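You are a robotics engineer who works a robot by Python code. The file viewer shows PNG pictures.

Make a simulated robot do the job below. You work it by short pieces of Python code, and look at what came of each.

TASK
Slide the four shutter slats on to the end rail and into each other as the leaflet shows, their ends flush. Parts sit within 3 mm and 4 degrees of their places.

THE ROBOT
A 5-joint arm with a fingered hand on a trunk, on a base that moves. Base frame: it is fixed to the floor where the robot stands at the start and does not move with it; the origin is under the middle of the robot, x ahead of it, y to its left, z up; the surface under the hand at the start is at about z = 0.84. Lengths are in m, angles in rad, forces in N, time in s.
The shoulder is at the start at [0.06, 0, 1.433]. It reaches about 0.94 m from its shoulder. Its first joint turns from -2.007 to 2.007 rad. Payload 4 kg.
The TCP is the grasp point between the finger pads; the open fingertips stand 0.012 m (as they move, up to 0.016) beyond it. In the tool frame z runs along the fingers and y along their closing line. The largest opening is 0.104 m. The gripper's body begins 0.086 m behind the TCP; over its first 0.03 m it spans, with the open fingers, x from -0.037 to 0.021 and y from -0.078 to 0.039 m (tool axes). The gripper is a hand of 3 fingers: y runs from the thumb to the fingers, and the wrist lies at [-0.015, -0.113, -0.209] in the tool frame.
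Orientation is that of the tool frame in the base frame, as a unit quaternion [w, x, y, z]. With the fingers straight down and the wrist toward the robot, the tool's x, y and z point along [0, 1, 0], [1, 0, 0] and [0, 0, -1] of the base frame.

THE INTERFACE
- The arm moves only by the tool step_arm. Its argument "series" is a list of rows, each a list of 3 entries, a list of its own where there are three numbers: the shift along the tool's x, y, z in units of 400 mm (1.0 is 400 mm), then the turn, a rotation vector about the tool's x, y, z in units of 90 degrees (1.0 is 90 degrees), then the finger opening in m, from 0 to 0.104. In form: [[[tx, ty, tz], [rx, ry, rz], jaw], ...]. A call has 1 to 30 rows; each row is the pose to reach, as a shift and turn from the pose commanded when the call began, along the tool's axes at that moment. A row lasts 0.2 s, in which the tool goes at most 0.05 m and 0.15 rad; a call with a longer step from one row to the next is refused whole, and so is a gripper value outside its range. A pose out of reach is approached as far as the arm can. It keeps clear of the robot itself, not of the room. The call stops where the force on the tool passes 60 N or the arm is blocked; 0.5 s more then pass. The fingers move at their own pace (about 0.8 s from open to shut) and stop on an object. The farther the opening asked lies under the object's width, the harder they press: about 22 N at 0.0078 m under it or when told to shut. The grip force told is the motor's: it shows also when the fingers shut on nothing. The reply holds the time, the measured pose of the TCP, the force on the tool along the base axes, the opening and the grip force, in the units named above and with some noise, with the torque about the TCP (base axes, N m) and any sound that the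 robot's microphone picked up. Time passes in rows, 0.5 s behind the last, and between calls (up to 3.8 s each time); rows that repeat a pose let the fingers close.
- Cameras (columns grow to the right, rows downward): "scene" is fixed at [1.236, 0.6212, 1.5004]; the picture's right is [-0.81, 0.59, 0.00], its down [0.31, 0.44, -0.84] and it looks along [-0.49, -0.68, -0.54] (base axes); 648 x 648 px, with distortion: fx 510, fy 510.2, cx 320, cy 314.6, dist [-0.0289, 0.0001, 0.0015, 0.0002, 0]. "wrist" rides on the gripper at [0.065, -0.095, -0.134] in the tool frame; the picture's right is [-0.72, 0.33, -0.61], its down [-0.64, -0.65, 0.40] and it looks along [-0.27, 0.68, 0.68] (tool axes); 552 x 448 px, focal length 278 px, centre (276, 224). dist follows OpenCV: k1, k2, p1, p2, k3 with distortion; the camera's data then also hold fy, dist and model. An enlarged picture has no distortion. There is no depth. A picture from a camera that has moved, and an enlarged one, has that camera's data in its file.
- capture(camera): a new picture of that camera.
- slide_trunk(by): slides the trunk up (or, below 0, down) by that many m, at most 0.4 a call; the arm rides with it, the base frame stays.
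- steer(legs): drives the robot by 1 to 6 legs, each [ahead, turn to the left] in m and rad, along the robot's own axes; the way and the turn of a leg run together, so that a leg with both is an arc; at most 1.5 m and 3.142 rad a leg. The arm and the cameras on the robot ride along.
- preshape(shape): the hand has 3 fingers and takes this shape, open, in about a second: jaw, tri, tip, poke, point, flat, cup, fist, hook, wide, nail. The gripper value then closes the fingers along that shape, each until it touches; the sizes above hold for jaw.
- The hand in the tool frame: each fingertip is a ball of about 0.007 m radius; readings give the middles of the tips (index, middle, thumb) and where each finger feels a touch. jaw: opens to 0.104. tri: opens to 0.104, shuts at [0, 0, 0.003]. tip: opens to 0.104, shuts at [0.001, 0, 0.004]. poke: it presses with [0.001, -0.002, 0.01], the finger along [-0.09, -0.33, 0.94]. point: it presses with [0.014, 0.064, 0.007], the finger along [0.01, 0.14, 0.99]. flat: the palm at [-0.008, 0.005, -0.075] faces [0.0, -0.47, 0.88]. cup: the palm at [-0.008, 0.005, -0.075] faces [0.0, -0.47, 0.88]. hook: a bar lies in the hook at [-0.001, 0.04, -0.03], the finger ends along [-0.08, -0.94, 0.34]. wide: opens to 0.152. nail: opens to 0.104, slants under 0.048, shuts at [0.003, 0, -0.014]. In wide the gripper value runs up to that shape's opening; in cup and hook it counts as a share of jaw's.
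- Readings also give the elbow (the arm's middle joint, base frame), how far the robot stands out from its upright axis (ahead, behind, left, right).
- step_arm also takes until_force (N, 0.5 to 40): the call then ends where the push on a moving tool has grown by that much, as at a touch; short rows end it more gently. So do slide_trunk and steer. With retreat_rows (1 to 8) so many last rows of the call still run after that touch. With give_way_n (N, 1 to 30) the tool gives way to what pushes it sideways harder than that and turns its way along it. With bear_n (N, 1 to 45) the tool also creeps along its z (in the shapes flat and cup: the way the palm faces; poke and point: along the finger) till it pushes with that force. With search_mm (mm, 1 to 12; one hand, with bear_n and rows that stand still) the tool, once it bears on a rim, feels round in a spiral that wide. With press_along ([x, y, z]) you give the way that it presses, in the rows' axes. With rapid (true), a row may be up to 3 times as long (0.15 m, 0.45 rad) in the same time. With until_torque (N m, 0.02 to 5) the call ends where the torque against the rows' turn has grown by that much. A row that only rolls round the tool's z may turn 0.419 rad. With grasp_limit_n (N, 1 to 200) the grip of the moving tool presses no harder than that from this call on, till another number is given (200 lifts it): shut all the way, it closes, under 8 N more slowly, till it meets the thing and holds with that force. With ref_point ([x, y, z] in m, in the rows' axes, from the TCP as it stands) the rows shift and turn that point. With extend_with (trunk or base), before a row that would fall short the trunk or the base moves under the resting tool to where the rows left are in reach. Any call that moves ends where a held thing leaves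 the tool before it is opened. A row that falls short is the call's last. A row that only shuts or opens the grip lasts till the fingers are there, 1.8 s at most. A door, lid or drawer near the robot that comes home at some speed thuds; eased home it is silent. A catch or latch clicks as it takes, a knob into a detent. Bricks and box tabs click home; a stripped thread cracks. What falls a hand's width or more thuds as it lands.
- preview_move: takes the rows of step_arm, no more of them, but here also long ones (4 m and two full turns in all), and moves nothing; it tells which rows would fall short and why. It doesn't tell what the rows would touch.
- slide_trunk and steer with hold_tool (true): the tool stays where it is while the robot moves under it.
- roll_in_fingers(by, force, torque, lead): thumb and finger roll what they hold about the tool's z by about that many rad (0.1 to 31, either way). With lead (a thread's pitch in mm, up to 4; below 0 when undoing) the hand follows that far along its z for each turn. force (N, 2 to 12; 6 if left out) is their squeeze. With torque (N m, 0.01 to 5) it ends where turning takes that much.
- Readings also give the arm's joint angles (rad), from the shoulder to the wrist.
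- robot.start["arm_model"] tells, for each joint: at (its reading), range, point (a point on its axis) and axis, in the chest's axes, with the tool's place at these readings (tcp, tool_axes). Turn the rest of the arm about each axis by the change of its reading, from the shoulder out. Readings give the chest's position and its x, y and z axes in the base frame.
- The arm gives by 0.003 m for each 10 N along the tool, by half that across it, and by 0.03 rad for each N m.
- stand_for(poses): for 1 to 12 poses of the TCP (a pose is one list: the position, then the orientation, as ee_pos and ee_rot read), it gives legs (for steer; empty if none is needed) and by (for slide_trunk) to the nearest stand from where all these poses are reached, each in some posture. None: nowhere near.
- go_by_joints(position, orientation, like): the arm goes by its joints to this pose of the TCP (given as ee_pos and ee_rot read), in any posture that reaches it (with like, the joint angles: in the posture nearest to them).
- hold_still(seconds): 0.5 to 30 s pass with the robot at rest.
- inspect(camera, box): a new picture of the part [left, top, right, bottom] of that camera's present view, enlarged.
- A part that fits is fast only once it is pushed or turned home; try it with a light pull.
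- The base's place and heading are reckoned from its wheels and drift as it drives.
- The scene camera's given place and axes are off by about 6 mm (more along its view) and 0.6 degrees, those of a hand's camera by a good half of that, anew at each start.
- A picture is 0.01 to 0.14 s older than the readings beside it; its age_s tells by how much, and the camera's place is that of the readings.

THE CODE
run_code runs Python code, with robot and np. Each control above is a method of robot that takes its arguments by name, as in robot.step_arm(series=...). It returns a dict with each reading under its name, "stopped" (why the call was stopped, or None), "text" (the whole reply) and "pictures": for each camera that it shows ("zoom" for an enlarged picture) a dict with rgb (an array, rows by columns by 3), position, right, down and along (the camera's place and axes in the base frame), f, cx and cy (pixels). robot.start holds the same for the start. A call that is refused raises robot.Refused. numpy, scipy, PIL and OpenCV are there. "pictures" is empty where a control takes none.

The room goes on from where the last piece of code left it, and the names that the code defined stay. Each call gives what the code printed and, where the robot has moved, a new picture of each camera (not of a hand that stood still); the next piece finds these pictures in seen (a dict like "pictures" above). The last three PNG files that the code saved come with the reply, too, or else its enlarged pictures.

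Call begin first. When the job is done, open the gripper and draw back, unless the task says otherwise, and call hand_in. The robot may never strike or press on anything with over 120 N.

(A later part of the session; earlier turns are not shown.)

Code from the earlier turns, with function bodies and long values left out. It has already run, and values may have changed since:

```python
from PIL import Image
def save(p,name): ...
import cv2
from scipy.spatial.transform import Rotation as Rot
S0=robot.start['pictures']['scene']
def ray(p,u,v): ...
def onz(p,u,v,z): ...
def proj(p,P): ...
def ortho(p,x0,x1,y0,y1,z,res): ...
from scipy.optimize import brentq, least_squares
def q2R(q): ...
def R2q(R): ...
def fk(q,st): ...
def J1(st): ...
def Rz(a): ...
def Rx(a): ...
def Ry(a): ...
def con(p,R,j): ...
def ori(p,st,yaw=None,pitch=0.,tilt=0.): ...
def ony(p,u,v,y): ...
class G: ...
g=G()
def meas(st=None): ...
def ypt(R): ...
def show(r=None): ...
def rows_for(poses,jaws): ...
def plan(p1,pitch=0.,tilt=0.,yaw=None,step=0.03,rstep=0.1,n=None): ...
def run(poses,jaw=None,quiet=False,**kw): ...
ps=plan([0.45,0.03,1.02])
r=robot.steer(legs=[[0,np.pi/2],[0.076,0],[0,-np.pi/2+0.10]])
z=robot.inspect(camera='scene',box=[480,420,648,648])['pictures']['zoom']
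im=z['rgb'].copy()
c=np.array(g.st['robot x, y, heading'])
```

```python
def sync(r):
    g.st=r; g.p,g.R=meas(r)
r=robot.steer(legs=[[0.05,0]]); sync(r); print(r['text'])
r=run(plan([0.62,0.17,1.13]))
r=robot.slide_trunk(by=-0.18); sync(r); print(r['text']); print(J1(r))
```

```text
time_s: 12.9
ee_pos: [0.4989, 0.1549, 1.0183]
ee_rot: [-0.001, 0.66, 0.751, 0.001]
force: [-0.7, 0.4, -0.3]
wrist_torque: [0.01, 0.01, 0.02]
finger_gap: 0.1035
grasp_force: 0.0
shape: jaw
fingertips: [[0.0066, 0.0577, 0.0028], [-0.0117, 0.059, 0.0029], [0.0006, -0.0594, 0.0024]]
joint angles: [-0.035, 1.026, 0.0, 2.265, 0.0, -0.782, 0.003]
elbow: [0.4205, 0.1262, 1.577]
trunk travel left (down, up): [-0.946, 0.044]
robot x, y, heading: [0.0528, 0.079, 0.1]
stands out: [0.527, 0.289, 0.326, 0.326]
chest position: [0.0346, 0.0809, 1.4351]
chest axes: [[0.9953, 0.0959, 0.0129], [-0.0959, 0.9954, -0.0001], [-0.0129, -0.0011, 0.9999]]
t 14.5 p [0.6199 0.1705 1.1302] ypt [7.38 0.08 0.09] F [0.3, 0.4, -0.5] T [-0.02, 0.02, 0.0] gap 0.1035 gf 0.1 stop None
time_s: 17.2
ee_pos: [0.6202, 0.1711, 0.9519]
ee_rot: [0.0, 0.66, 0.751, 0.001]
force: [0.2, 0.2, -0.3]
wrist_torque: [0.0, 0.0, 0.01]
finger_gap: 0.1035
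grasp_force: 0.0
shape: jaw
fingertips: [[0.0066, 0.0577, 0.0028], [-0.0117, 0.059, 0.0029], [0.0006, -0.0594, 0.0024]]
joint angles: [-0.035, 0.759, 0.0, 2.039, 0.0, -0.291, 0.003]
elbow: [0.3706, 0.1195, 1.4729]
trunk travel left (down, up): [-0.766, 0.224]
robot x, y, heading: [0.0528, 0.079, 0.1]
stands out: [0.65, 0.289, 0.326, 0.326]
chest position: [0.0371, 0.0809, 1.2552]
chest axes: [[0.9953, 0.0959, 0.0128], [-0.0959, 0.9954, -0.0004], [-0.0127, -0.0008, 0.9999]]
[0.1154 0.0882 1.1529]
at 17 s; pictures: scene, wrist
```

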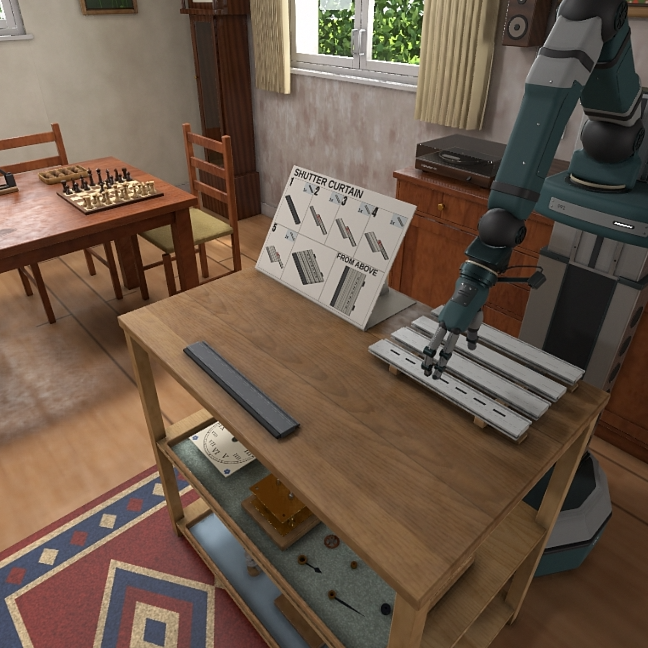

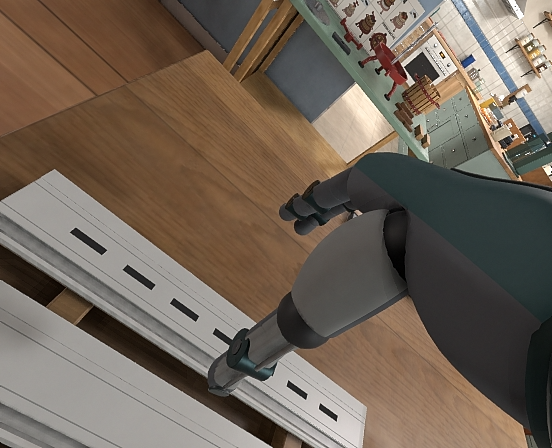

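```python
CAL=[]
def tips(st=None):
    st=st or g.st; p,R=meas(st); return p+np.array(st['fingertips'])@R.T
def zoomat(P,half=27,cam='scene',name=None,pic=None):
    if cam=='scene': base=S0
    else: base=pic or robot.capture(camera='wrist')['pictures']['wrist']
    u,v=proj(base,np.array(P))[0]
    W,H=(648,648) if cam=='scene' else (552,448)
    hw=half; hh=half if cam=='scene' else half*448/552
    u=min(max(u,hw),W-hw); v=min(max(v,hh),H-hh)
    z=robot.inspect(camera=cam,box=[int(round(u-hw)),int(round(v-hh)),int(round(u+hw)),int(round(v+hh))])['pictures']['zoom']
    if name: save(z,name)
    return z
def touch_down(dz=0.04,f=3.,step=0.002):
    a=ypt(g.R)
    ps=plan(g.p-[0,0,dz],pitch=a[1],tilt=a[2],step=step)
    r=robot.step_arm(series=rows_for(ps,[g.jaw]*len(ps)),until_force=f); sync(r); show()
    return r
run(plan([0.76,0.2,0.95]),jaw=0.05)
run(plan([0.76,0.2,0.872]))
print(g.st['fingertips'],tips())
r=touch_down(0.03,3,0.001); print(r['text']); print(tips())
z=zoomat(tips().mean(0),36,name='a.png'); CAL.append((z,tips(),g.st))
print(proj(z,tips()))
```

```text
t 19.3 p [0.7591 0.1989 0.9477] ypt [8.35 0.16 0.01] F [-0.4, 0.7, 0.1] T [0.01, -0.03, -0.04] gap 0.05 gf 0.0 stop None
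t 20.4 p [0.7601 0.1988 0.8703] ypt [ 8.35  0.09 -0.07] F [-0.7, 0.4, -1.0] T [-0.01, 0.01, 0.0] gap 0.05 gf 0.1 stop None
[[0.0061, 0.0319, 0.0036], [-0.0108, 0.0329, 0.004], [-0.0005, -0.0321, 0.0034]] [[0.7908 0.2095 0.8666]
 [0.7942 0.1929 0.8663]
 [0.7284 0.1936 0.8669]]
Traceback (most recent call last):
  File "code13", line 23, in <module>
    r=touch_down(0.03,3,0.001); print(r['text']); print(tips())
  File "code13", line 18, in touch_down
    r=robot.step_arm(series=rows_for(ps,[g.jaw]*len(ps)),until_force=f); sync(r); show()
Refused: the rows must be a list of 1 to 30 entries
at 20 s; pictures: scene, wrist
```

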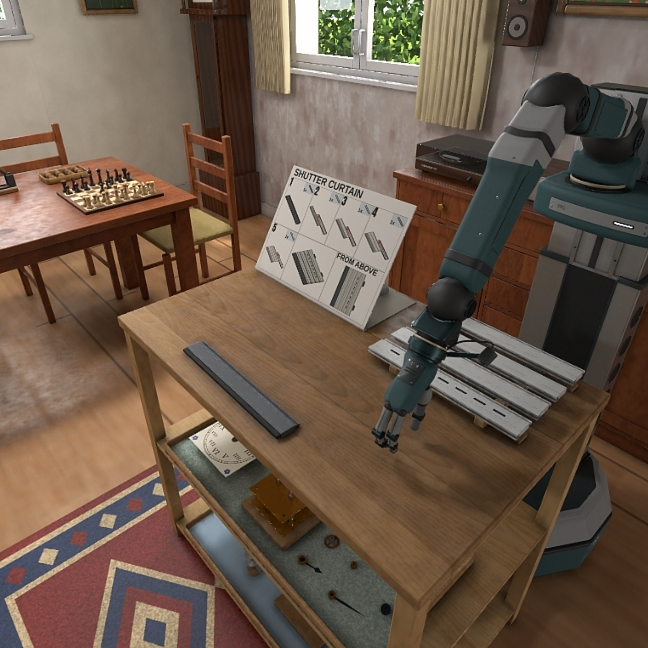

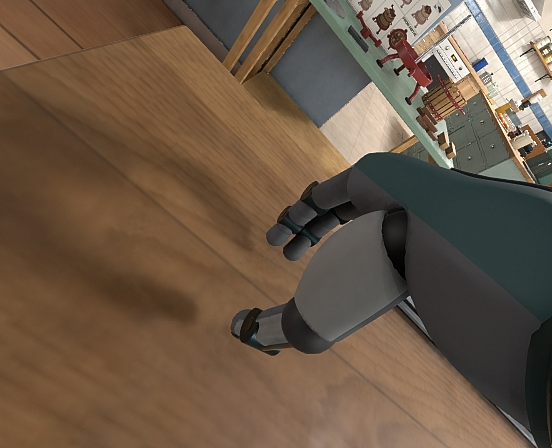

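```python
r=touch_down(0.028,3,0.001); print(r['text']); print(tips())
z=zoomat(tips().mean(0),36,name='a.png'); CAL.append((z,tips(),g.st))
print(proj(z,tips()))
```

```text
t 25.3 p [0.7598 0.1971 0.8519] ypt [ 8.28  0.09 -0.07] F [-0.6, 0.2, 0.1] T [0.02, -0.03, -0.01] gap 0.0501 gf 0.1 stop stopped in row 22: the force on the tool changed by as much as was asked; the commanded pose now lies on the row's line, as far along as the tool got
time_s: 25.3
ee_pos: [0.7598, 0.1971, 0.8519]
ee_rot: [0.0, 0.654, 0.756, -0.001]
force: [-0.6, 0.2, 0.1]
wrist_torque: [0.02, -0.03, -0.01]
finger_gap: 0.0501
grasp_force: 0.1
shape: jaw
fingertips: [[0.0061, 0.0319, 0.0036], [-0.0108, 0.0329, 0.004], [-0.0005, -0.0321, 0.0034]]
touch: [[0.0094, 0.0335, 0.0125], -, -]
joint angles: [-0.049, 1.236, 0.0, 1.332, 0.0, -0.058, 0.0]
elbow: [0.4408, 0.1339, 1.3263]
joints allow a turn about the tool's z of: [0.0, 0.0]
trunk travel left (down, up): [-0.765, 0.225]
robot x, y, heading: [0.0528, 0.0791, 0.1]
stands out: [0.782, 0.289, 0.326, 0.326]
chest position: [0.037, 0.081, 1.2552]
chest axes: [[0.9953, 0.096, 0.0128], [-0.096, 0.9954, -0.0004], [-0.0128, -0.0008, 0.9999]]
stopped in row 22: the force on the tool changed by as much as was asked; the commanded pose now lies on the row's line, as far along as the tool got
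[[0.7905 0.2077 0.8482]
 [0.7939 0.1911 0.8479]
 [0.7281 0.192  0.8485]]
[[288.6927 408.6505]
 [215.3914 363.7821]
 [470.3217 215.3093]]
at 25 s; pictures: scene, wrist, a.png
```

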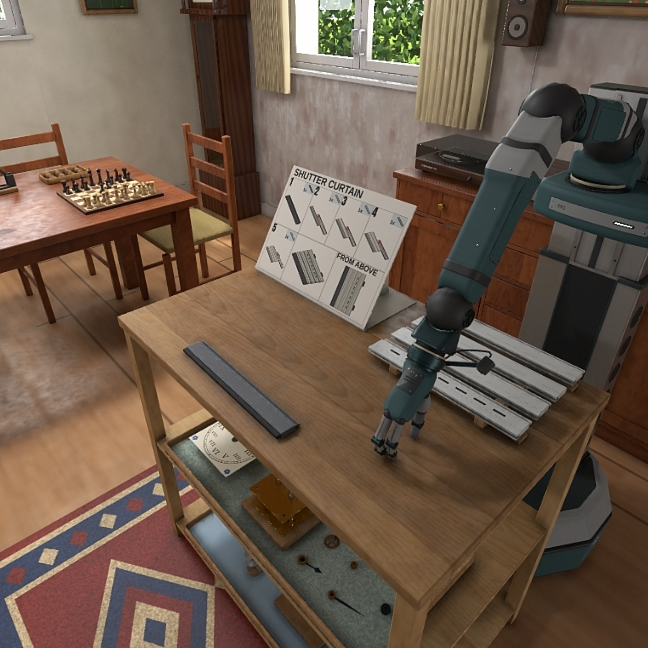

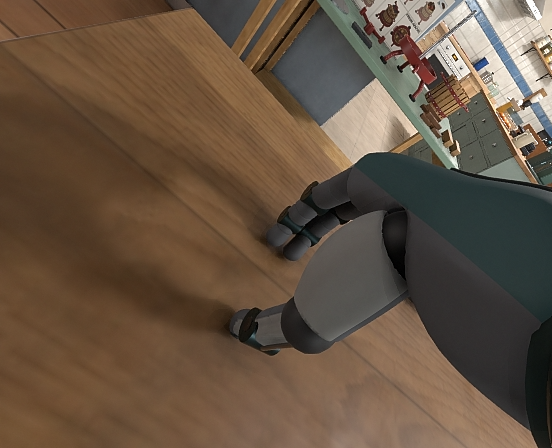

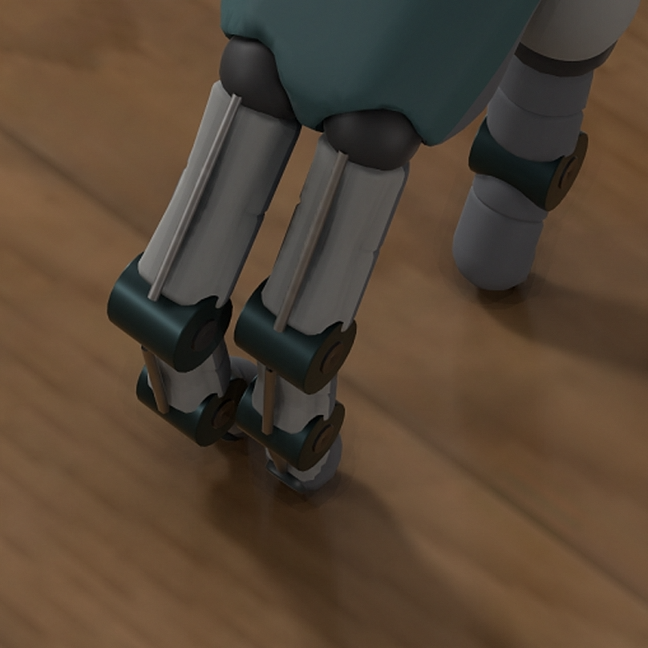

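```python
run(plan(g.p+[0,0,0.02]))
def avg(n=6):
    P=[];Q=[]
    for i in range(n):
        r=robot.hold_still(seconds=0.5); P.append(r['ee_pos']); Q.append(r['ee_rot'])
    g.st=r; P=np.array(P);Q=np.array(Q); Q=Q*np.sign(Q@Q[0])[:,None]
    return P.mean(0),q2R(Q.mean(0)),P.std(0),Q.std(0)
a=avg(8); print(a[0],np.degrees(ypt(a[1])),a[2],a[3],g.p,np.degrees(ypt(g.R)))
c=robot.capture(camera='wrist'); print(c.keys()); print({k:v for k,v in c['pictures']['wrist'].items() if k!='rgb'})
CAL=[]; tiles=[]
for P in [(0.76,0.2,0.87),(0.85,0.33,0.87),(0.86,0.12,0.87),(0.83,-0.08,0.88),(0.72,0.02,1.0),(0.45,0.05,0.93),(0.45,0.25,0.93),(0.62,0.33,0.95),(0.68,0.36,0.90)]:
    run(plan(P)); a=avg(3)
    T=a[0]+np.array(g.st['fingertips'])@a[1].T
    z=zoomat(T[2]+[0,0.005,-0.005],14); w=robot.capture(camera='wrist')['pictures']['wrist']
    CAL.append(dict(z=z,T=T,p=a[0],R=a[1],w=w,cmd=g.p.copy())); print(a[0]-g.p, proj(z,T[2])/2)
    tiles.append(cv2.resize(z['rgb'],(324,324),interpolation=cv2.INTER_AREA))
Image.fromarray(np.vstack([np.hstack(tiles[i*3:i*3+3]) for i in range(3)])).save('a.png')
```

```text
t 25.9 p [0.76   0.199  0.8716] ypt [8.35 0.   0.  ] F [0.7, -0.3, -0.6] T [0.0, 0.06, 0.01] gap 0.0501 gf 0.0 stop None
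[0.7602 0.199  0.8715] [ 8.3501  0.1241 -0.0315] [0. 0. 0.] [0.0005 0.     0.     0.    ] [0.7598 0.1971 0.8719] [8.259 0.    0.   ]
dict_keys(['stopped', 'text', 'taken', 'pictures'])
{'position': array([0.6566, 0.2502, 1.0064]), 'right': array([ 0.4275, -0.664 ,  0.6134]), 'down': array([-0.5543, -0.7286, -0.4024]), 'along': array([ 0.7142, -0.168 , -0.6796]), 'f': 278.3, 'cx': 276.0, 'cy': 224.0, 'age_s': 0.064}
t 30.5 p [0.7589 0.2011 0.8703] ypt [ 8.76  0.01 -0.16] F [1.1, -0.8, -1.0] T [-0.01, -0.01, -0.02] gap 0.0501 gf 0.2 stop None
[-0.0012  0.0012  0.0003] [[149.7112 134.617 ]]
t 33.6 p [0.8422 0.3316 0.8701] ypt [17.09  0.18 -0.14] F [0.0, 0.1, -0.2] T [0.01, -0.04, 0.06] gap 0.0501 gf 0.2 stop None
[-0.008   0.0014  0.0009] [[143.8503 124.1799]]
t 37.7 p [0.86   0.1211 0.8707] ypt [ 1.62 -0.32 -0.  ] F [-0.1, 0.1, 0.2] T [-0.02, -0.01, 0.0] gap 0.0501 gf 0.1 stop None
[0.0001 0.0009 0.0004] [[149.6824 134.3307]]
t 41.8 p [ 0.8342 -0.0796  0.8796] ypt [-13.72  -0.14   0.18] F [-0.5, -0.3, 0.4] T [0.02, -0.02, 0.0] gap 0.0501 gf 0.0 stop None
[ 0.0039  0.0007 -0.0009] [[153.694  134.7938]]
t 45.9 p [0.7212 0.0214 0.9989] ypt [-7.54  0.01  0.16] F [0.8, -0.7, -0.4] T [0.01, 0.02, 0.0] gap 0.0501 gf 0.1 stop None
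[ 0.0015  0.0014 -0.0014] [[151.1484 134.6549]]
time_s: 49.9
ee_pos: [0.4698, 0.046, 0.9341]
ee_rot: [0.0, 0.758, 0.652, 0.002]
force: [-0.1, -0.8, 0.2]
wrist_torque: [0.03, 0.02, 0.02]
finger_gap: 0.0501
grasp_force: 0.1
shape: jaw
fingertips: [[0.0061, 0.0319, 0.0036], [-0.0108, 0.0329, 0.004], [-0.0005, -0.0321, 0.0034]]
joint angles: [0.244, 0.679, 0.0, 2.52, 0.0, -0.691, 0.002]
elbow: [0.3528, 0.0495, 1.4926]
out of reach, approached as far as the arm can: row 10 (row 10: joint 3 at its end (1 is at the shoulder); short by 0.018 m and 0.0 rad)
joints allow a turn about the tool's z of: [0.0, 0.0]
trunk travel left (down, up): [-0.765, 0.225]
robot x, y, heading: [0.0528, 0.0791, 0.1]
stands out: [0.475, 0.289, 0.326, 0.326]
chest position: [0.0369, 0.0809, 1.2552]
chest axes: [[0.9953, 0.0959, 0.0129], [-0.0959, 0.9954, -0.0004], [-0.0129, -0.0008, 0.9999]]
t 49.9 p [0.4698 0.046  0.9341] ypt [-8.6  -0.15  0.17] F [-0.1, -0.8, 0.2] T [0.03, 0.02, 0.02] gap 0.0501 gf 0.1 stop None
[-0.0002  0.0013 -0.0005] [[150.4092 138.2346]]
time_s: 52.0
ee_pos: [0.4688, 0.0571, 0.9332]
ee_rot: [-0.003, 0.749, 0.663, -0.002]
force: [0.4, 0.2, -1.7]
wrist_torque: [-0.04, -0.02, -0.03]
finger_gap: 0.0501
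grasp_force: 0.0
shape: jaw
fingertips: [[0.0061, 0.0319, 0.0036], [-0.0108, 0.0329, 0.004], [-0.0005, -0.0321, 0.0034]]
joint angles: [0.218, 0.679, 0.0, 2.517, 0.0, -0.677, 0.0]
elbow: [0.3497, 0.0582, 1.4915]
out of reach, approached as far as the arm can: row 1 (row 1: joint 3 at its end (1 is at the shoulder); short by 0.02 m and 0.035 rad)
joints allow a turn about the tool's z of: [0.0, 0.0]
trunk travel left (down, up): [-0.765, 0.225]
robot x, y, heading: [0.0528, 0.0791, 0.1]
stands out: [0.476, 0.289, 0.326, 0.326]
chest position: [0.037, 0.0812, 1.2552]
chest axes: [[0.9953, 0.096, 0.0128], [-0.096, 0.9954, -0.0006], [-0.0128, -0.0006, 0.9999]]
t 52.0 p [0.4688 0.0571 0.9332] ypt [-6.97  0.41  0.06] F [0.4, 0.2, -1.7] T [-0.04, -0.02, -0.03] gap 0.0501 gf 0.0 stop None
[ 0.0002  0.0002 -0.    ] [[147.0007 136.1832]]
t 56.9 p [0.6219 0.3291 0.9491] ypt [23.67 -0.28 -0.23] F [0.0, 0.9, -0.7] T [-0.03, 0.01, -0.03] gap 0.0501 gf 0.0 stop None
[ 0.0018 -0.0009 -0.0008] [[146.4252 131.8427]]
t 59.5 p [0.6819 0.3589 0.8998] ypt [23.92  0.07 -0.32] F [0.4, -0.6, 0.4] T [0.0, 0.05, -0.01] gap 0.0501 gf 0.1 stop None
[ 0.0022 -0.0013 -0.0005] [[146.5449 131.9993]]
at 61 s; pictures: scene, wrist, a.png
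```

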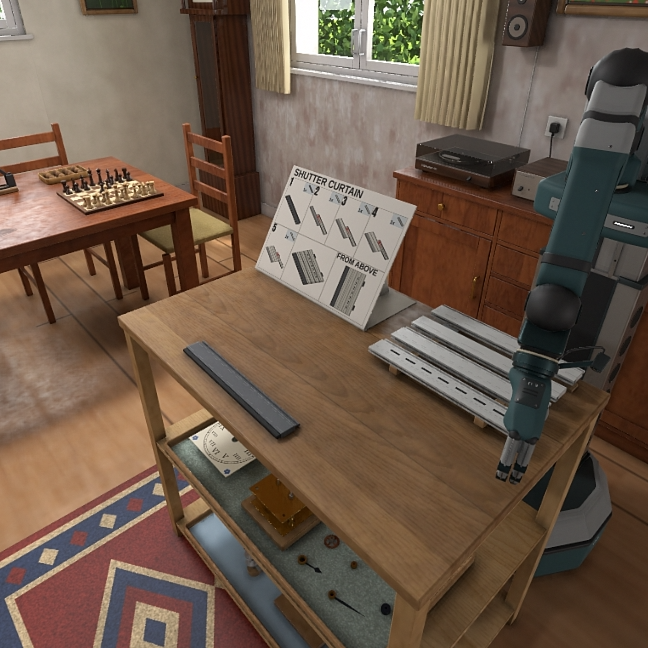

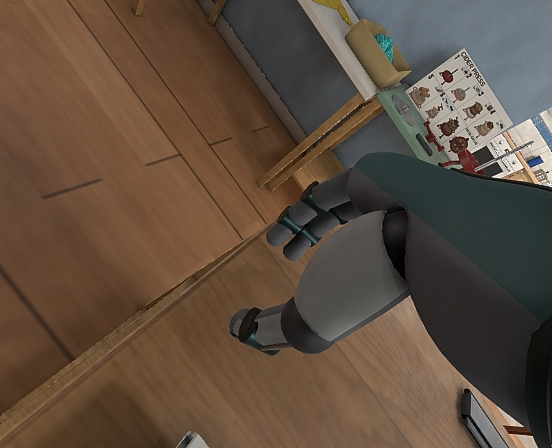

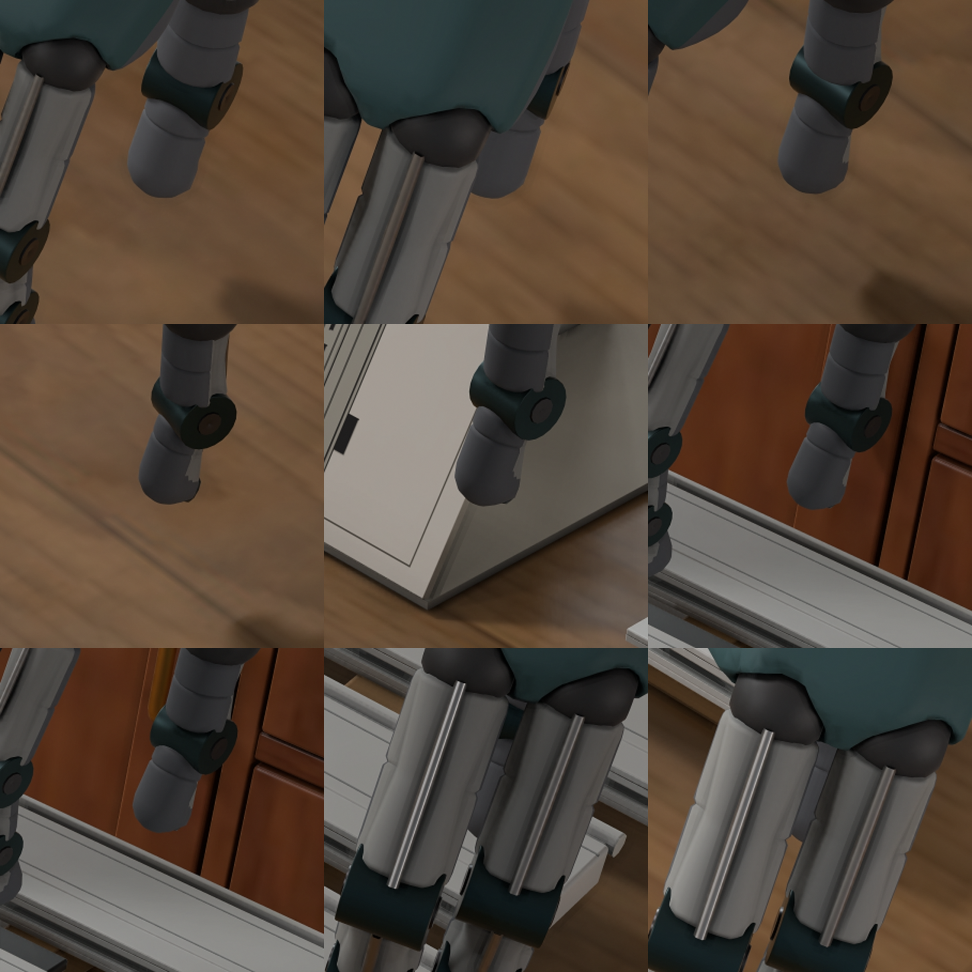

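```python
def rep(tag=''):
    p,R=meas(); print(tag,'cmd',g.p,'err(mm)',((p-g.p)*1000).round(1),'dypt',np.degrees(ypt(R)-ypt(g.R)).round(2),'q',g.st['joint angles'])
run(plan([0.78,0.16,0.90]),quiet=True); rep()
g.st=robot.hold_still(seconds=1.0); rep('held')
for d in [(0,0.05,0),(0,-0.05,0),(0,-0.05,0),(0,0.05,0),(0.05,0,0),(-0.05,0,0),(0,0,0.05),(0,0,-0.05),(0.0005,0,0),(0.0005,0,0),(0.0005,0,0),(-0.0005,0,0),(-0.0005,0,0),(0,0.001,0),(0,0.001,0),(0,-0.001,0),(0,-0.001,0),(0,-0.001,0)]:
    run(plan(g.p+d),quiet=True); rep(str(d))
g.st=robot.hold_still(seconds=1.0); rep('held')
```

```text
cmd [0.78 0.16 0.9 ] err(mm) [ 1.6 -5.   0.3] dypt [-0.07  0.01 -0.16] q [0.016, 1.152, 0.0, 1.33, 0.0, 0.026, -0.003]
held cmd [0.78 0.16 0.9 ] err(mm) [ 1.4 -4.8  0.3] dypt [-0.07  0.01 -0.16] q [0.016, 1.152, 0.0, 1.33, 0.0, 0.026, -0.003]
(0, 0.05, 0) cmd [0.78 0.21 0.9 ] err(mm) [ 1.9 -2.8 -0.1] dypt [-0.17 -0.15 -0.17] q [-0.058, 1.169, 0.0, 1.292, 0.0, 0.047, -0.005]
(0, -0.05, 0) cmd [0.78 0.16 0.9 ] err(mm) [ 0.8 -2.6 -0.3] dypt [-0.23 -0.16 -0.01] q [0.014, 1.154, 0.0, 1.33, 0.0, 0.021, 0.0]
(0, -0.05, 0) cmd [0.78 0.11 0.9 ] err(mm) [ 0.  -2.   1.2] dypt [-0.01 -0.24 -0.08] q [0.087, 1.143, 0.0, 1.351, 0.0, 0.01, -0.002]
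(0, 0.05, 0) cmd [0.78 0.16 0.9 ] err(mm) [ 1.3 -0.7  0.9] dypt [-0.24  0.08  0.08] q [0.014, 1.152, 0.0, 1.328, 0.0, 0.026, 0.003]
(0.05, 0, 0) cmd [0.83 0.16 0.9 ] err(mm) [ 0.9 -2.9 -0.4] dypt [ 0.09  0.01 -0.16] q [0.019, 1.286, 0.0, 1.03, 0.0, 0.19, -0.002]
(-0.05, 0, 0) cmd [0.78 0.16 0.9 ] err(mm) [ 1.2 -2.1 -0.1] dypt [-0.33 -0.17  0.16] q [0.014, 1.154, 0.0, 1.328, 0.0, 0.021, 0.002]
(0, 0, 0.05) cmd [0.78 0.16 0.95] err(mm) [ 1.7 -1.6 -0.9] dypt [-0.33 -0.08  0.08] q [0.014, 1.044, 0.0, 1.382, 0.0, 0.082, 0.002]
(0, 0, -0.05) cmd [0.78 0.16 0.9 ] err(mm) [ 0.7 -1.9  1.1] dypt [-0.33 -0.08  0.08] q [0.014, 1.152, 0.0, 1.326, 0.0, 0.028, 0.002]
(0.0005, 0, 0) cmd [0.7805 0.16   0.9   ] err(mm) [ 1.7 -1.3 -0.9] dypt [-0.24  0.    0.  ] q [0.014, 1.155, 0.0, 1.323, 0.0, 0.03, 0.003]
(0.0005, 0, 0) cmd [0.781 0.16  0.9  ] err(mm) [ 2.  -1.9  0.3] dypt [-0.24  0.    0.  ] q [0.014, 1.159, 0.0, 1.318, 0.0, 0.033, 0.003]
(0.0005, 0, 0) cmd [0.7815 0.16   0.9   ] err(mm) [ 1.5 -1.9  0.4] dypt [-0.23  0.    0.  ] q [0.014, 1.157, 0.0, 1.318, 0.0, 0.033, 0.003]
(-0.0005, 0, 0) cmd [0.781 0.16  0.9  ] err(mm) [ 2.1 -1.9  0.5] dypt [-0.24  0.    0.  ] q [0.014, 1.157, 0.0, 1.318, 0.0, 0.033, 0.003]
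(-0.0005, 0, 0) cmd [0.7805 0.16   0.9   ] err(mm) [ 0.9 -2.2  0.7] dypt [-0.24 -0.08  0.08] q [0.014, 1.154, 0.0, 1.325, 0.0, 0.03, 0.003]
(0, 0.001, 0) cmd [0.7805 0.161  0.9   ] err(mm) [ 1.4 -2.   0.4] dypt [-0.32  0.    0.  ] q [0.012, 1.154, 0.0, 1.326, 0.0, 0.028, 0.003]
(0, 0.001, 0) cmd [0.7805 0.162  0.9   ] err(mm) [ 1.7 -2.5  0.6] dypt [-0.4  0.   0. ] q [0.012, 1.154, 0.0, 1.325, 0.0, 0.03, 0.005]
(0, -0.001, 0) cmd [0.7805 0.161  0.9   ] err(mm) [ 1.7 -1.5  0.6] dypt [-0.33  0.    0.  ] q [0.012, 1.154, 0.0, 1.325, 0.0, 0.03, 0.005]
(0, -0.001, 0) cmd [0.7805 0.16   0.9   ] err(mm) [ 2.3 -1.3 -0.4] dypt [-0.24  0.    0.  ] q [0.014, 1.155, 0.0, 1.323, 0.0, 0.03, 0.002]
(0, -0.001, 0) cmd [0.7805 0.159  0.9   ] err(mm) [ 2.1 -0.4 -0.4] dypt [-0.16  0.    0.  ] q [0.014, 1.155, 0.0, 1.325, 0.0, 0.028, 0.002]
held cmd [0.7805 0.159  0.9   ] err(mm) [ 2.1 -0.6 -0.3] dypt [-0.16  0.    0.  ] q [0.014, 1.155, 0.0, 1.325, 0.0, 0.028, 0.002]
at 79 s; pictures: scene, wrist
```

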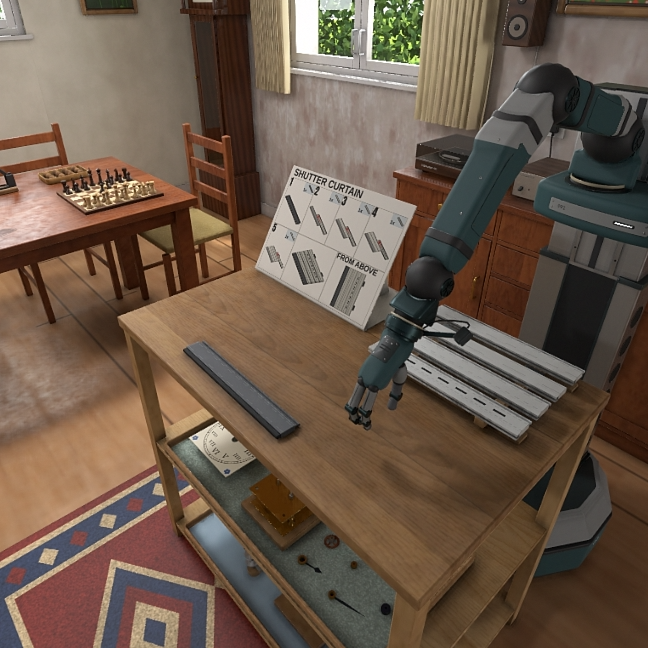

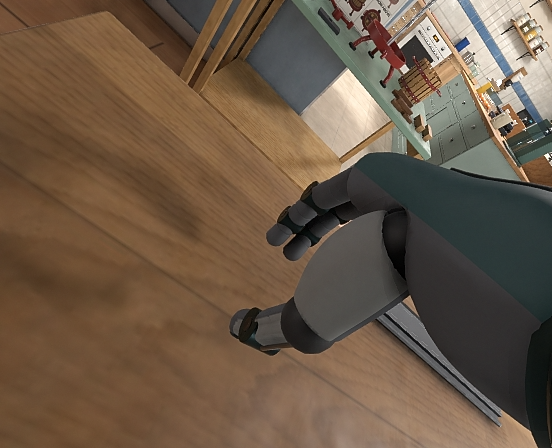

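```python
def gray(im): return cv2.cvtColor(im,cv2.COLOR_RGB2GRAY).astype(np.float32)
def match(t,im):
    res=cv2.matchTemplate(im,t,cv2.TM_CCOEFF_NORMED); _,mx,_,(x,y)=cv2.minMaxLoc(res)
    def par(a,b,c): return 0.5*(a-c)/(a-2*b+c)
    dx=par(res[y,x-1],res[y,x],res[y,x+1]) if 0<x<res.shape[1]-1 else 0
    dy=par(res[y-1,x],res[y,x],res[y+1,x]) if 0<y<res.shape[0]-1 else 0
    return np.array([x+dx,y+dy]),mx
Pc=tips()[:2].mean(0)+[0.008,0,0.012]
z0=zoomat(Pc,30,name='a.png'); T0=gray(z0['rgb'])[200:420,220:430]
w0=robot.inspect(camera='wrist',box=[130,180,240,270])['pictures']['zoom']; save(w0,'b.png'); print(w0['rgb'].shape,w0['f'])
p0=meas()[0]; c0=g.p.copy(); sc=np.linalg.norm(Pc-S0['position'])
def pp(d): return (proj(z0,Pc+d)-proj(z0,Pc))[0]
mmpp=1/np.linalg.norm(pp(0.001*S0['right']))
for d in [(0,0,0),(0,0,0),(0.0005,0,0),(0.0005,0,0),(0.0005,0,0),(0.0005,0,0),(-0.0005,0,0),(-0.0005,0,0),(-0.0005,0,0),(-0.0005,0,0),(0,0.001,0),(0,0.001,0),(0,0.001,0),(0,-0.001,0),(0,-0.001,0),(0,-0.001,0),(0,-0.001,0),(0,0,0.0005),(0,0,0.0005),(0,0,-0.0005),(0,0,-0.0005)]:
    run(plan(g.p+d),quiet=True)
    z=zoomat(Pc,30); m,s=match(T0,gray(z['rgb']))
    print(d,'cmd',(pp(g.p-c0)*mmpp).round(2),'read',(pp(meas()[0]-p0)*mmpp).round(2),'seen',((m-[220,200])*mmpp).round(2),round(s,3))
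```

```text
(448, 552, 3) 1385.4
(0, 0, 0) cmd [0. 0.] read [0. 0.] seen [0.   0.01] 0.999
(0, 0, 0) cmd [0. 0.] read [0. 0.] seen [-0.01 -0.01] 0.999
(0.0005, 0, 0) cmd [-0.39  0.21] read [0. 0.] seen [-0.01 -0.  ] 0.999
(0.0005, 0, 0) cmd [-0.77  0.41] read [-1.01  0.09] seen [-0.82  0.35] 0.993
(0.0005, 0, 0) cmd [-1.16  0.62] read [-1.09  0.05] seen [-0.94  0.43] 0.997
(0.0005, 0, 0) cmd [-1.55  0.83] read [-2.58  0.85] seen [-1.75  0.81] 0.991
(-0.0005, 0, 0) cmd [-1.16  0.62] read [-2.56  0.68] seen [-1.93  0.86] 0.993
(-0.0005, 0, 0) cmd [-0.77  0.41] read [-2.07 -1.05] seen [-1.23  0.22] 0.995
(-0.0005, 0, 0) cmd [-0.39  0.21] read [-2.   -1.02] seen [-1.04  0.19] 0.996
(-0.0005, 0, 0) cmd [0. 0.] read [-0.37 -1.24] seen [-0.02 -0.18] 0.997
(0, 0.001, 0) cmd [0.64 0.57] read [-0.54 -1.18] seen [-0.28 -0.3 ] 0.997
(0, 0.001, 0) cmd [1.28 1.15] read [ 1.89 -0.19] seen [0.57 0.27] 0.995
(0, 0.001, 0) cmd [1.92 1.72] read [1.34 1.01] seen [1.52 1.43] 0.994
(0, -0.001, 0) cmd [1.28 1.15] read [ 0.54 -0.37] seen [0.9  0.61] 0.997
(0, -0.001, 0) cmd [0.64 0.57] read [ 0.29 -0.79] seen [ 0.37 -0.03] 0.994
(0, -0.001, 0) cmd [0. 0.] read [ 0.3  -0.81] seen [ 0.14 -0.15] 0.997
(0, -0.001, 0) cmd [-0.64 -0.57] read [-0.35 -2.4 ] seen [-0.87 -1.38] 0.995
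(0, 0, 0.0005) cmd [-0.62 -0.94] read [-0.28 -2.34] seen [-1.06 -1.5 ] 0.996
(0, 0, 0.0005) cmd [-0.6  -1.31] read [-1.97 -1.74] seen [-1.12 -1.84] 0.994
(0, 0, -0.0005) cmd [-0.62 -0.94] read [-0.66 -2.84] seen [-1.02 -1.47] 0.993
(0, 0, -0.0005) cmd [-0.64 -0.57] read [-1.17 -2.77] seen [-1.07 -0.96] 0.996
at 88 s; pictures: scene, wrist, a.png, b.png
```

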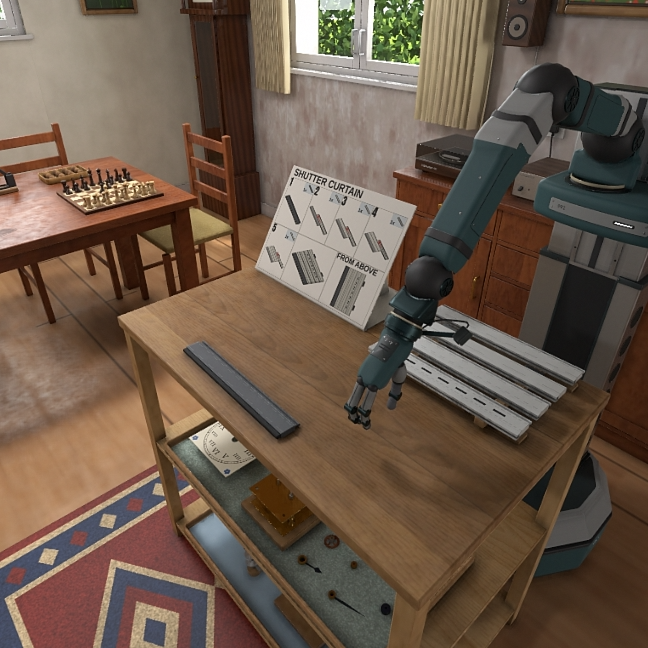

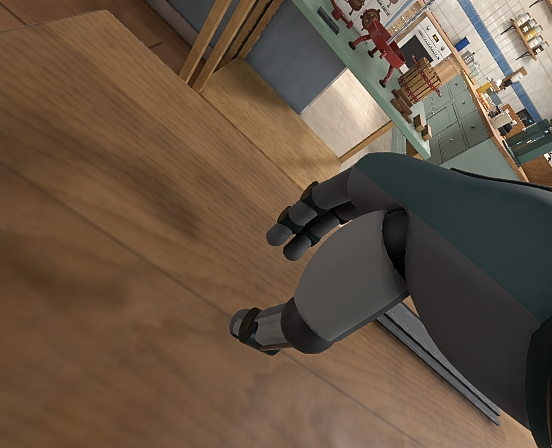

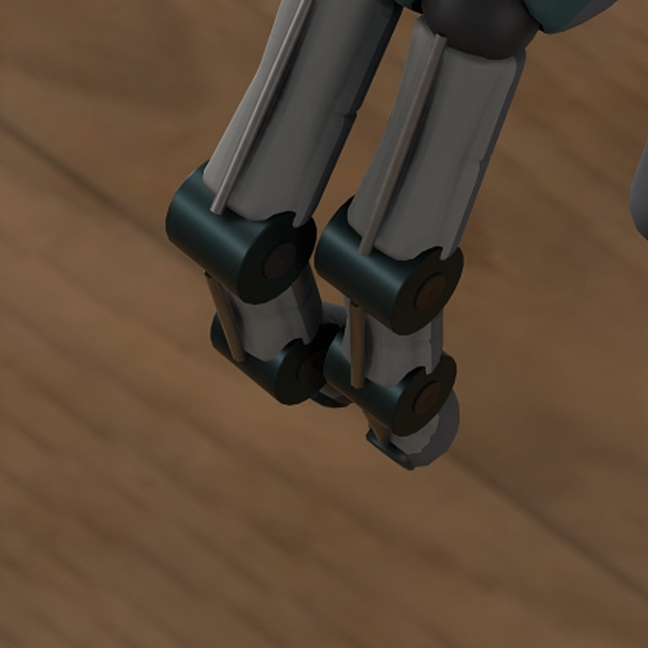

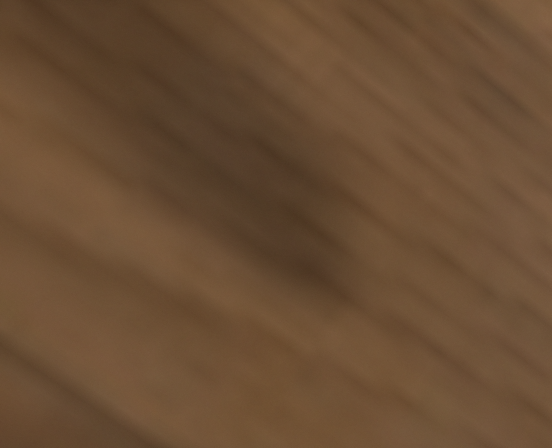

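```python
from scipy.ndimage import map_coordinates, gaussian_filter
init=[(161,165),(169,160),(164,161),(168,151),(163,150),(168,157),(162,156)]
obs=[];tiles=[]
for i,(c,uv) in enumerate(zip(CAL,init)):
    im=c['z']['rgb'].astype(np.float32); im=gaussian_filter(im,(1.2,1.2,0))
    dist=np.dot(c['T'][2]-S0['position'],S0['along']); r0=0.0078*c['z']['f']/dist
    cen=np.array(uv)*2.
    angs=np.radians(np.linspace(60,195,40)) if i!=1 else np.radians(np.linspace(10,110,30))
    for it in range(3):
        pts=[]
        for a in angs:
            rr=np.linspace(r0-12,r0+12,97); x=cen[0]+rr*np.cos(a); y=cen[1]+rr*np.sin(a)
            pr=np.stack([map_coordinates(im[...,k],[y,x],order=1) for k in range(3)],1)
            gq=np.linalg.norm(np.gradient(pr,axis=0),axis=1); k=gq.argmax(); pts.append((x[k],y[k]))
        pts=np.array(pts)
        s=least_squares(lambda q:np.hypot(*(pts-q).T)-r0,cen,loss='soft_l1'); cen=s.x
    print(i,cen/2,r0,np.std(s.fun).round(2)); obs.append(cen)
    t=c['z']['rgb'].copy(); cv2.circle(t,tuple(int(round(x)) for x in cen),int(r0),(0,255,0),1); tiles.append(t[200:440,210:450])
Image.fromarray(np.vstack([np.hstack(tiles[:4]),np.hstack(tiles[4:]+[tiles[0]*0])])).save('a.png')
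def adj(p,x):
    q=dict(p); M=Rot.from_rotvec(x[3:6]).as_matrix()
    q['position']=np.array(p['position'])+x[:3]
    for k in ['right','down','along']: q[k]=M@np.array(p[k])
    return q
def res(x):
    out=[]
    for c,o in zip(CAL,obs):
        dist=np.dot(c['T'][2]-S0['position'],S0['along'])
        out+=list((proj(adj(c['z'],x),c['T'][2])[0]-o)*dist/c['z']['f']/0.0007)
    return np.r_[out,x[:3]/0.008,x[3:]/0.01]
s=least_squares(res,np.zeros(6)); XS=s.x; print(XS,np.degrees(XS[3:]),(s.fun[:14]*0.7).round(2))
```

```text
0 [162.0669 163.8089] 67.8442531028736 1.28
1 [166.8347 158.4989] 79.32951640403883 0.96
2 [163.9758 159.7333] 67.6527810944626 0.72
3 [167.8816 151.1104] 58.48177140003367 0.53
4 [162.2369 150.5148] 63.10793955532367 2.2
5 [166.4911 158.0642] 54.93485573499271 0.89
6 [160.388  156.9501] 55.22957584013552 0.77
[ 0.0004 -0.0075  0.001   0.0014  0.003   0.0003] [0.0782 0.1739 0.0196] [ 0.81 -0.74 -0.74 -0.21 -0.26 -0.23 -1.09  0.54  1.01  0.95 -0.28 -0.07  0.52 -0.28]
at 88 s; pictures: a.png
```

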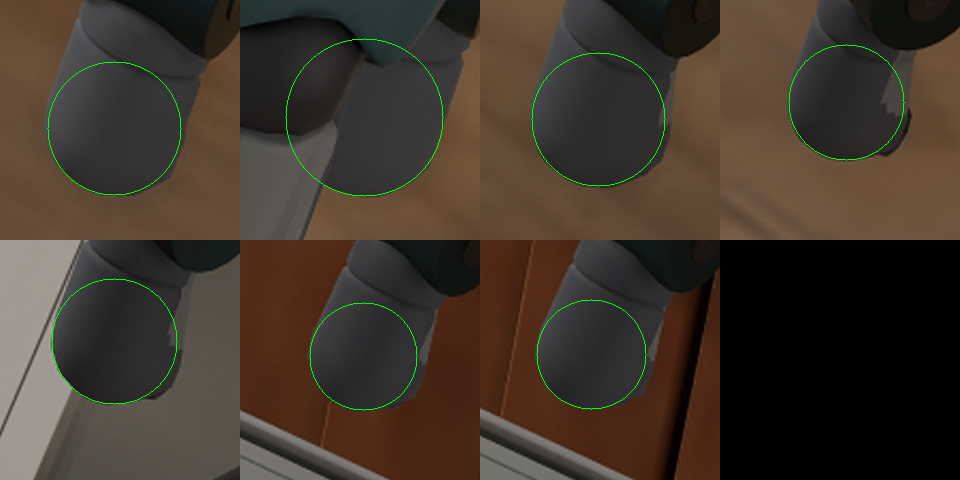

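```python
ZT=0.8394
SC=adj(S0,XS)
def sz(P,half=20,name=None):
    u,v=proj(SC,np.array(P))[0]
    u=int(round(min(max(u,half),648-half))); v=int(round(min(max(v,half),648-half)))
    z=adj(robot.inspect(camera='scene',box=[u-half,v-half,u+half,v+half])['pictures']['zoom'],XS)
    if name: save(z,name)
    return z
def enh(im,gamma=0.6):
    f=im.astype(np.float32); lo,hi=np.percentile(f,[0.5,99.8]); return (np.clip((f-lo)/(hi-lo),0,1)**gamma*255).astype(np.uint8)
zr1=sz([0.905,0.06,0.846],18); zr0=sz([0.935,-0.27,0.846],18); zs1=sz([0.588,0.31,0.865],18)
for z,n in [(zr1,'a.png'),(zr0,'b.png'),(zs1,'c.png')]:
    Image.fromarray(cv2.resize(enh(z['rgb'],0.8),(972,972),interpolation=cv2.INTER_CUBIC)).save(n)
```

```text
at 88 s; pictures: a.png, b.png, c.png
```

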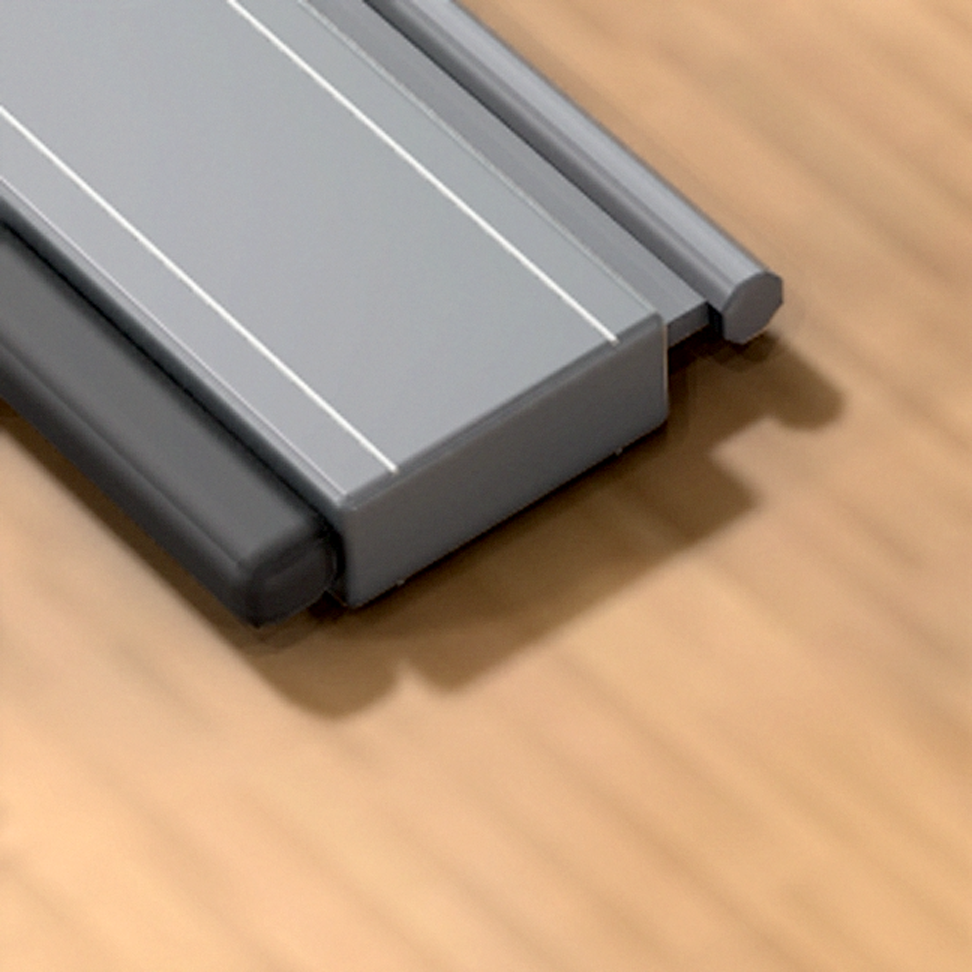

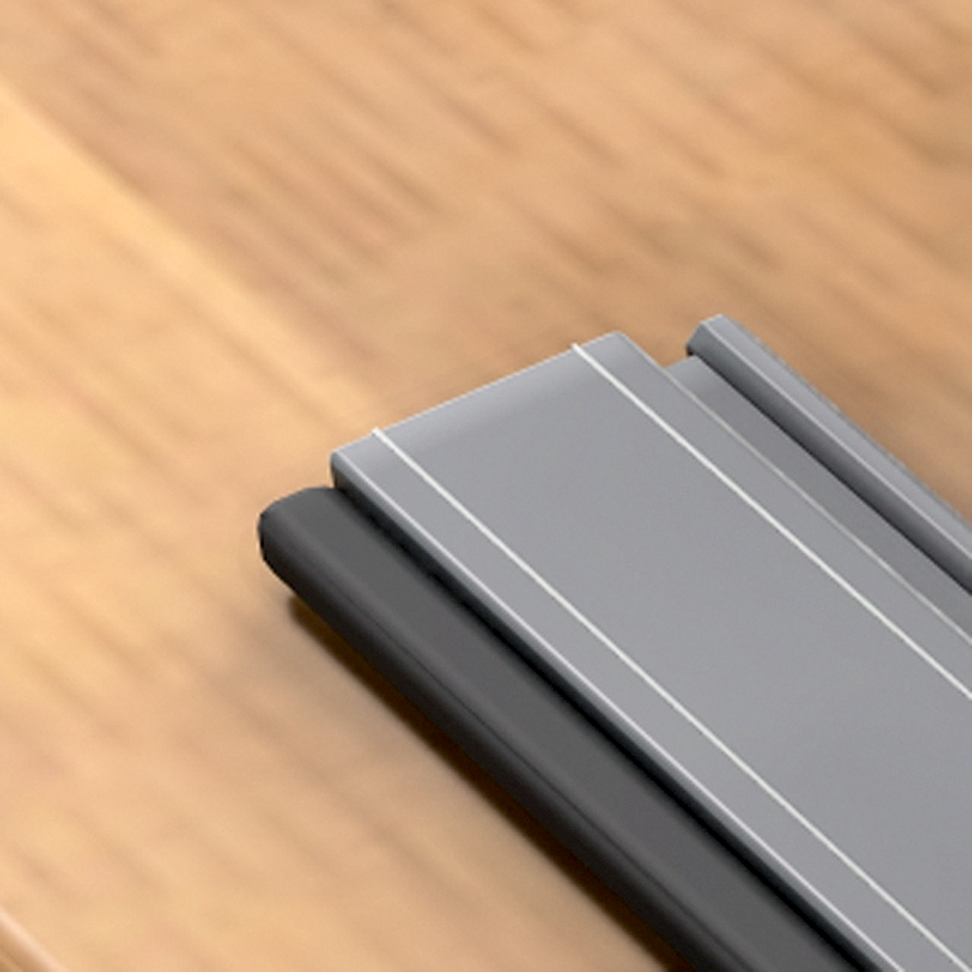

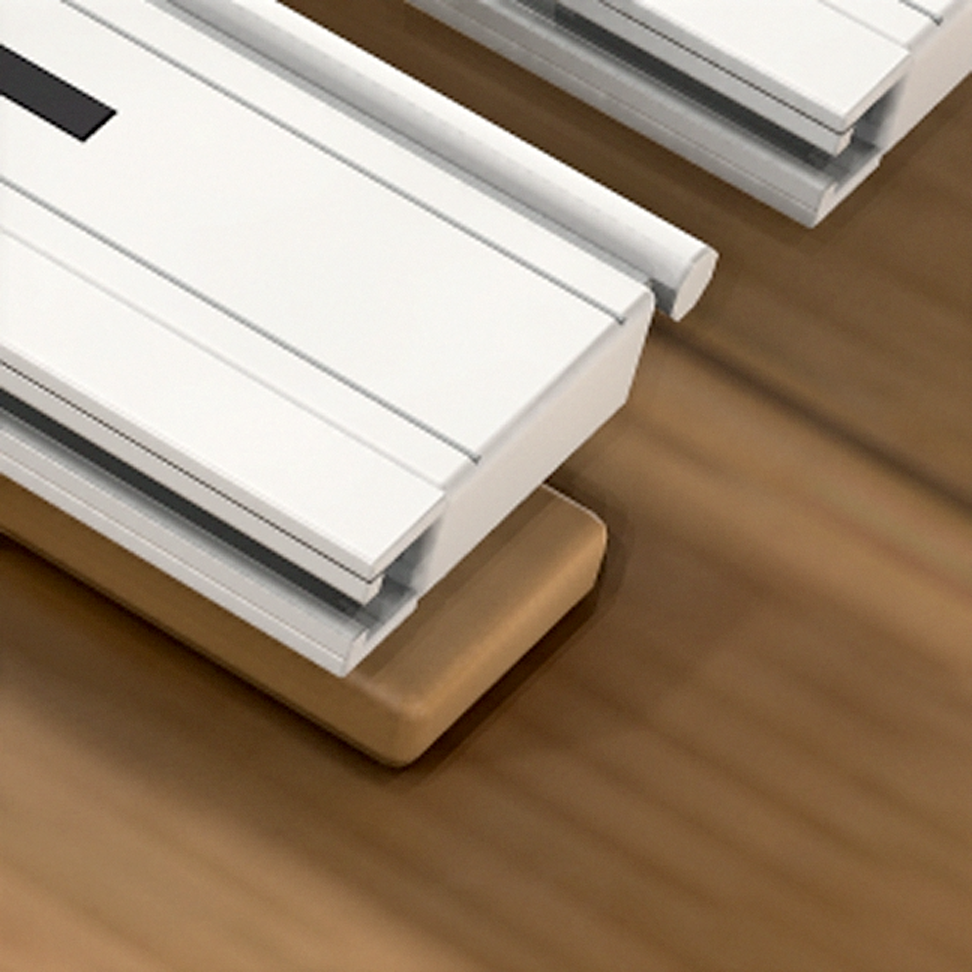

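```python
def P15(z,u,v,zz): return onz(z,(u+0.5)/1.5-0.5,(v+0.5)/1.5-0.5,zz)
b1=P15(zr1,349,610,ZT); b2=P15(zr1,669,425,ZT); print(b1,b2,np.linalg.norm(b1-b2))
for h in [0.012,0.013,0.014,0.015]:
    print(h,P15(zr1,345,503,ZT+h)-b1,P15(zr1,664,316,ZT+h)-b2)
H=0.014
la1=P15(zr1,397,471,ZT+H); lb1=P15(zr1,617,343,ZT+H); la0=P15(zr0,374,429,ZT+H); lb0=P15(zr0,574,345,ZT+H)
print(la1,lb1,la0,lb0,np.linalg.norm(la1-la0),np.linalg.norm(lb1-lb0),np.linalg.norm(la1-lb1),np.linalg.norm(la0-lb0))
d=(la1+lb1-la0-lb0); d/=np.linalg.norm(d); print('rail yaw',np.degrees(np.arctan2(-d[0],d[1])))
zs0=sz([0.628,-0.025,0.868],18); Image.fromarray(cv2.resize(enh(zs0['rgb'],0.8),(972,972),interpolation=cv2.INTER_CUBIC)).save('b.png')
def rect(pic,O,eu,ev,ur,vr,res):
    us=np.arange(ur[0],ur[1],res*np.sign(ur[1]-ur[0])); vs=np.arange(vr[0],vr[1],res*np.sign(vr[1]-vr[0]))
    V,U=np.meshgrid(vs,us,indexing='ij')
    P=np.array(O)+U.ravel()[:,None]*np.array(eu)+V.ravel()[:,None]*np.array(ev)
    uv=proj(pic,P).astype(np.float32)
    return cv2.remap(pic['rgb'],uv[:,0].reshape(U.shape),uv[:,1].reshape(U.shape),cv2.INTER_CUBIC)
def grid(im,step,col=(255,0,0)):
    im=im.copy()
    for y in range(0,im.shape[0],step):
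        for x in range(0,im.shape[1],step): cv2.circle(im,(x,y),1,col,-1)
    return im
eu=np.array([d[1],-d[0],0]); O=(la1+lb1)/2; O[2]=ZT
Image.fromarray(grid(enh(rect(zr1,O,eu,[0,0,1],(0.03,-0.03),(0.02,-0.005),0.00005)),100)).save('a.png')
```

```text
[0.9182 0.0594 0.8394] [0.8873 0.0574 0.8394] 0.031047248308225535
0.012 [0.0001 0.0005 0.012 ] [0.0002 0.0001 0.012 ]
0.013 [0.0006 0.0013 0.013 ] [0.0007 0.0009 0.013 ]
0.014 [0.0011 0.0022 0.014 ] [0.0013 0.0018 0.014 ]
0.015 [0.0016 0.003  0.015 ] [0.0018 0.0026 0.015 ]
[0.9143 0.0611 0.8534] [0.8931 0.0595 0.8534] [ 0.9441 -0.2753  0.8534] [ 0.9228 -0.277   0.8534] 0.33767285696880395 0.33783071510591983 0.021264951099222718 0.021373177000358647
rail yaw 5.058232073907002
at 88 s; pictures: b.png, a.png
```

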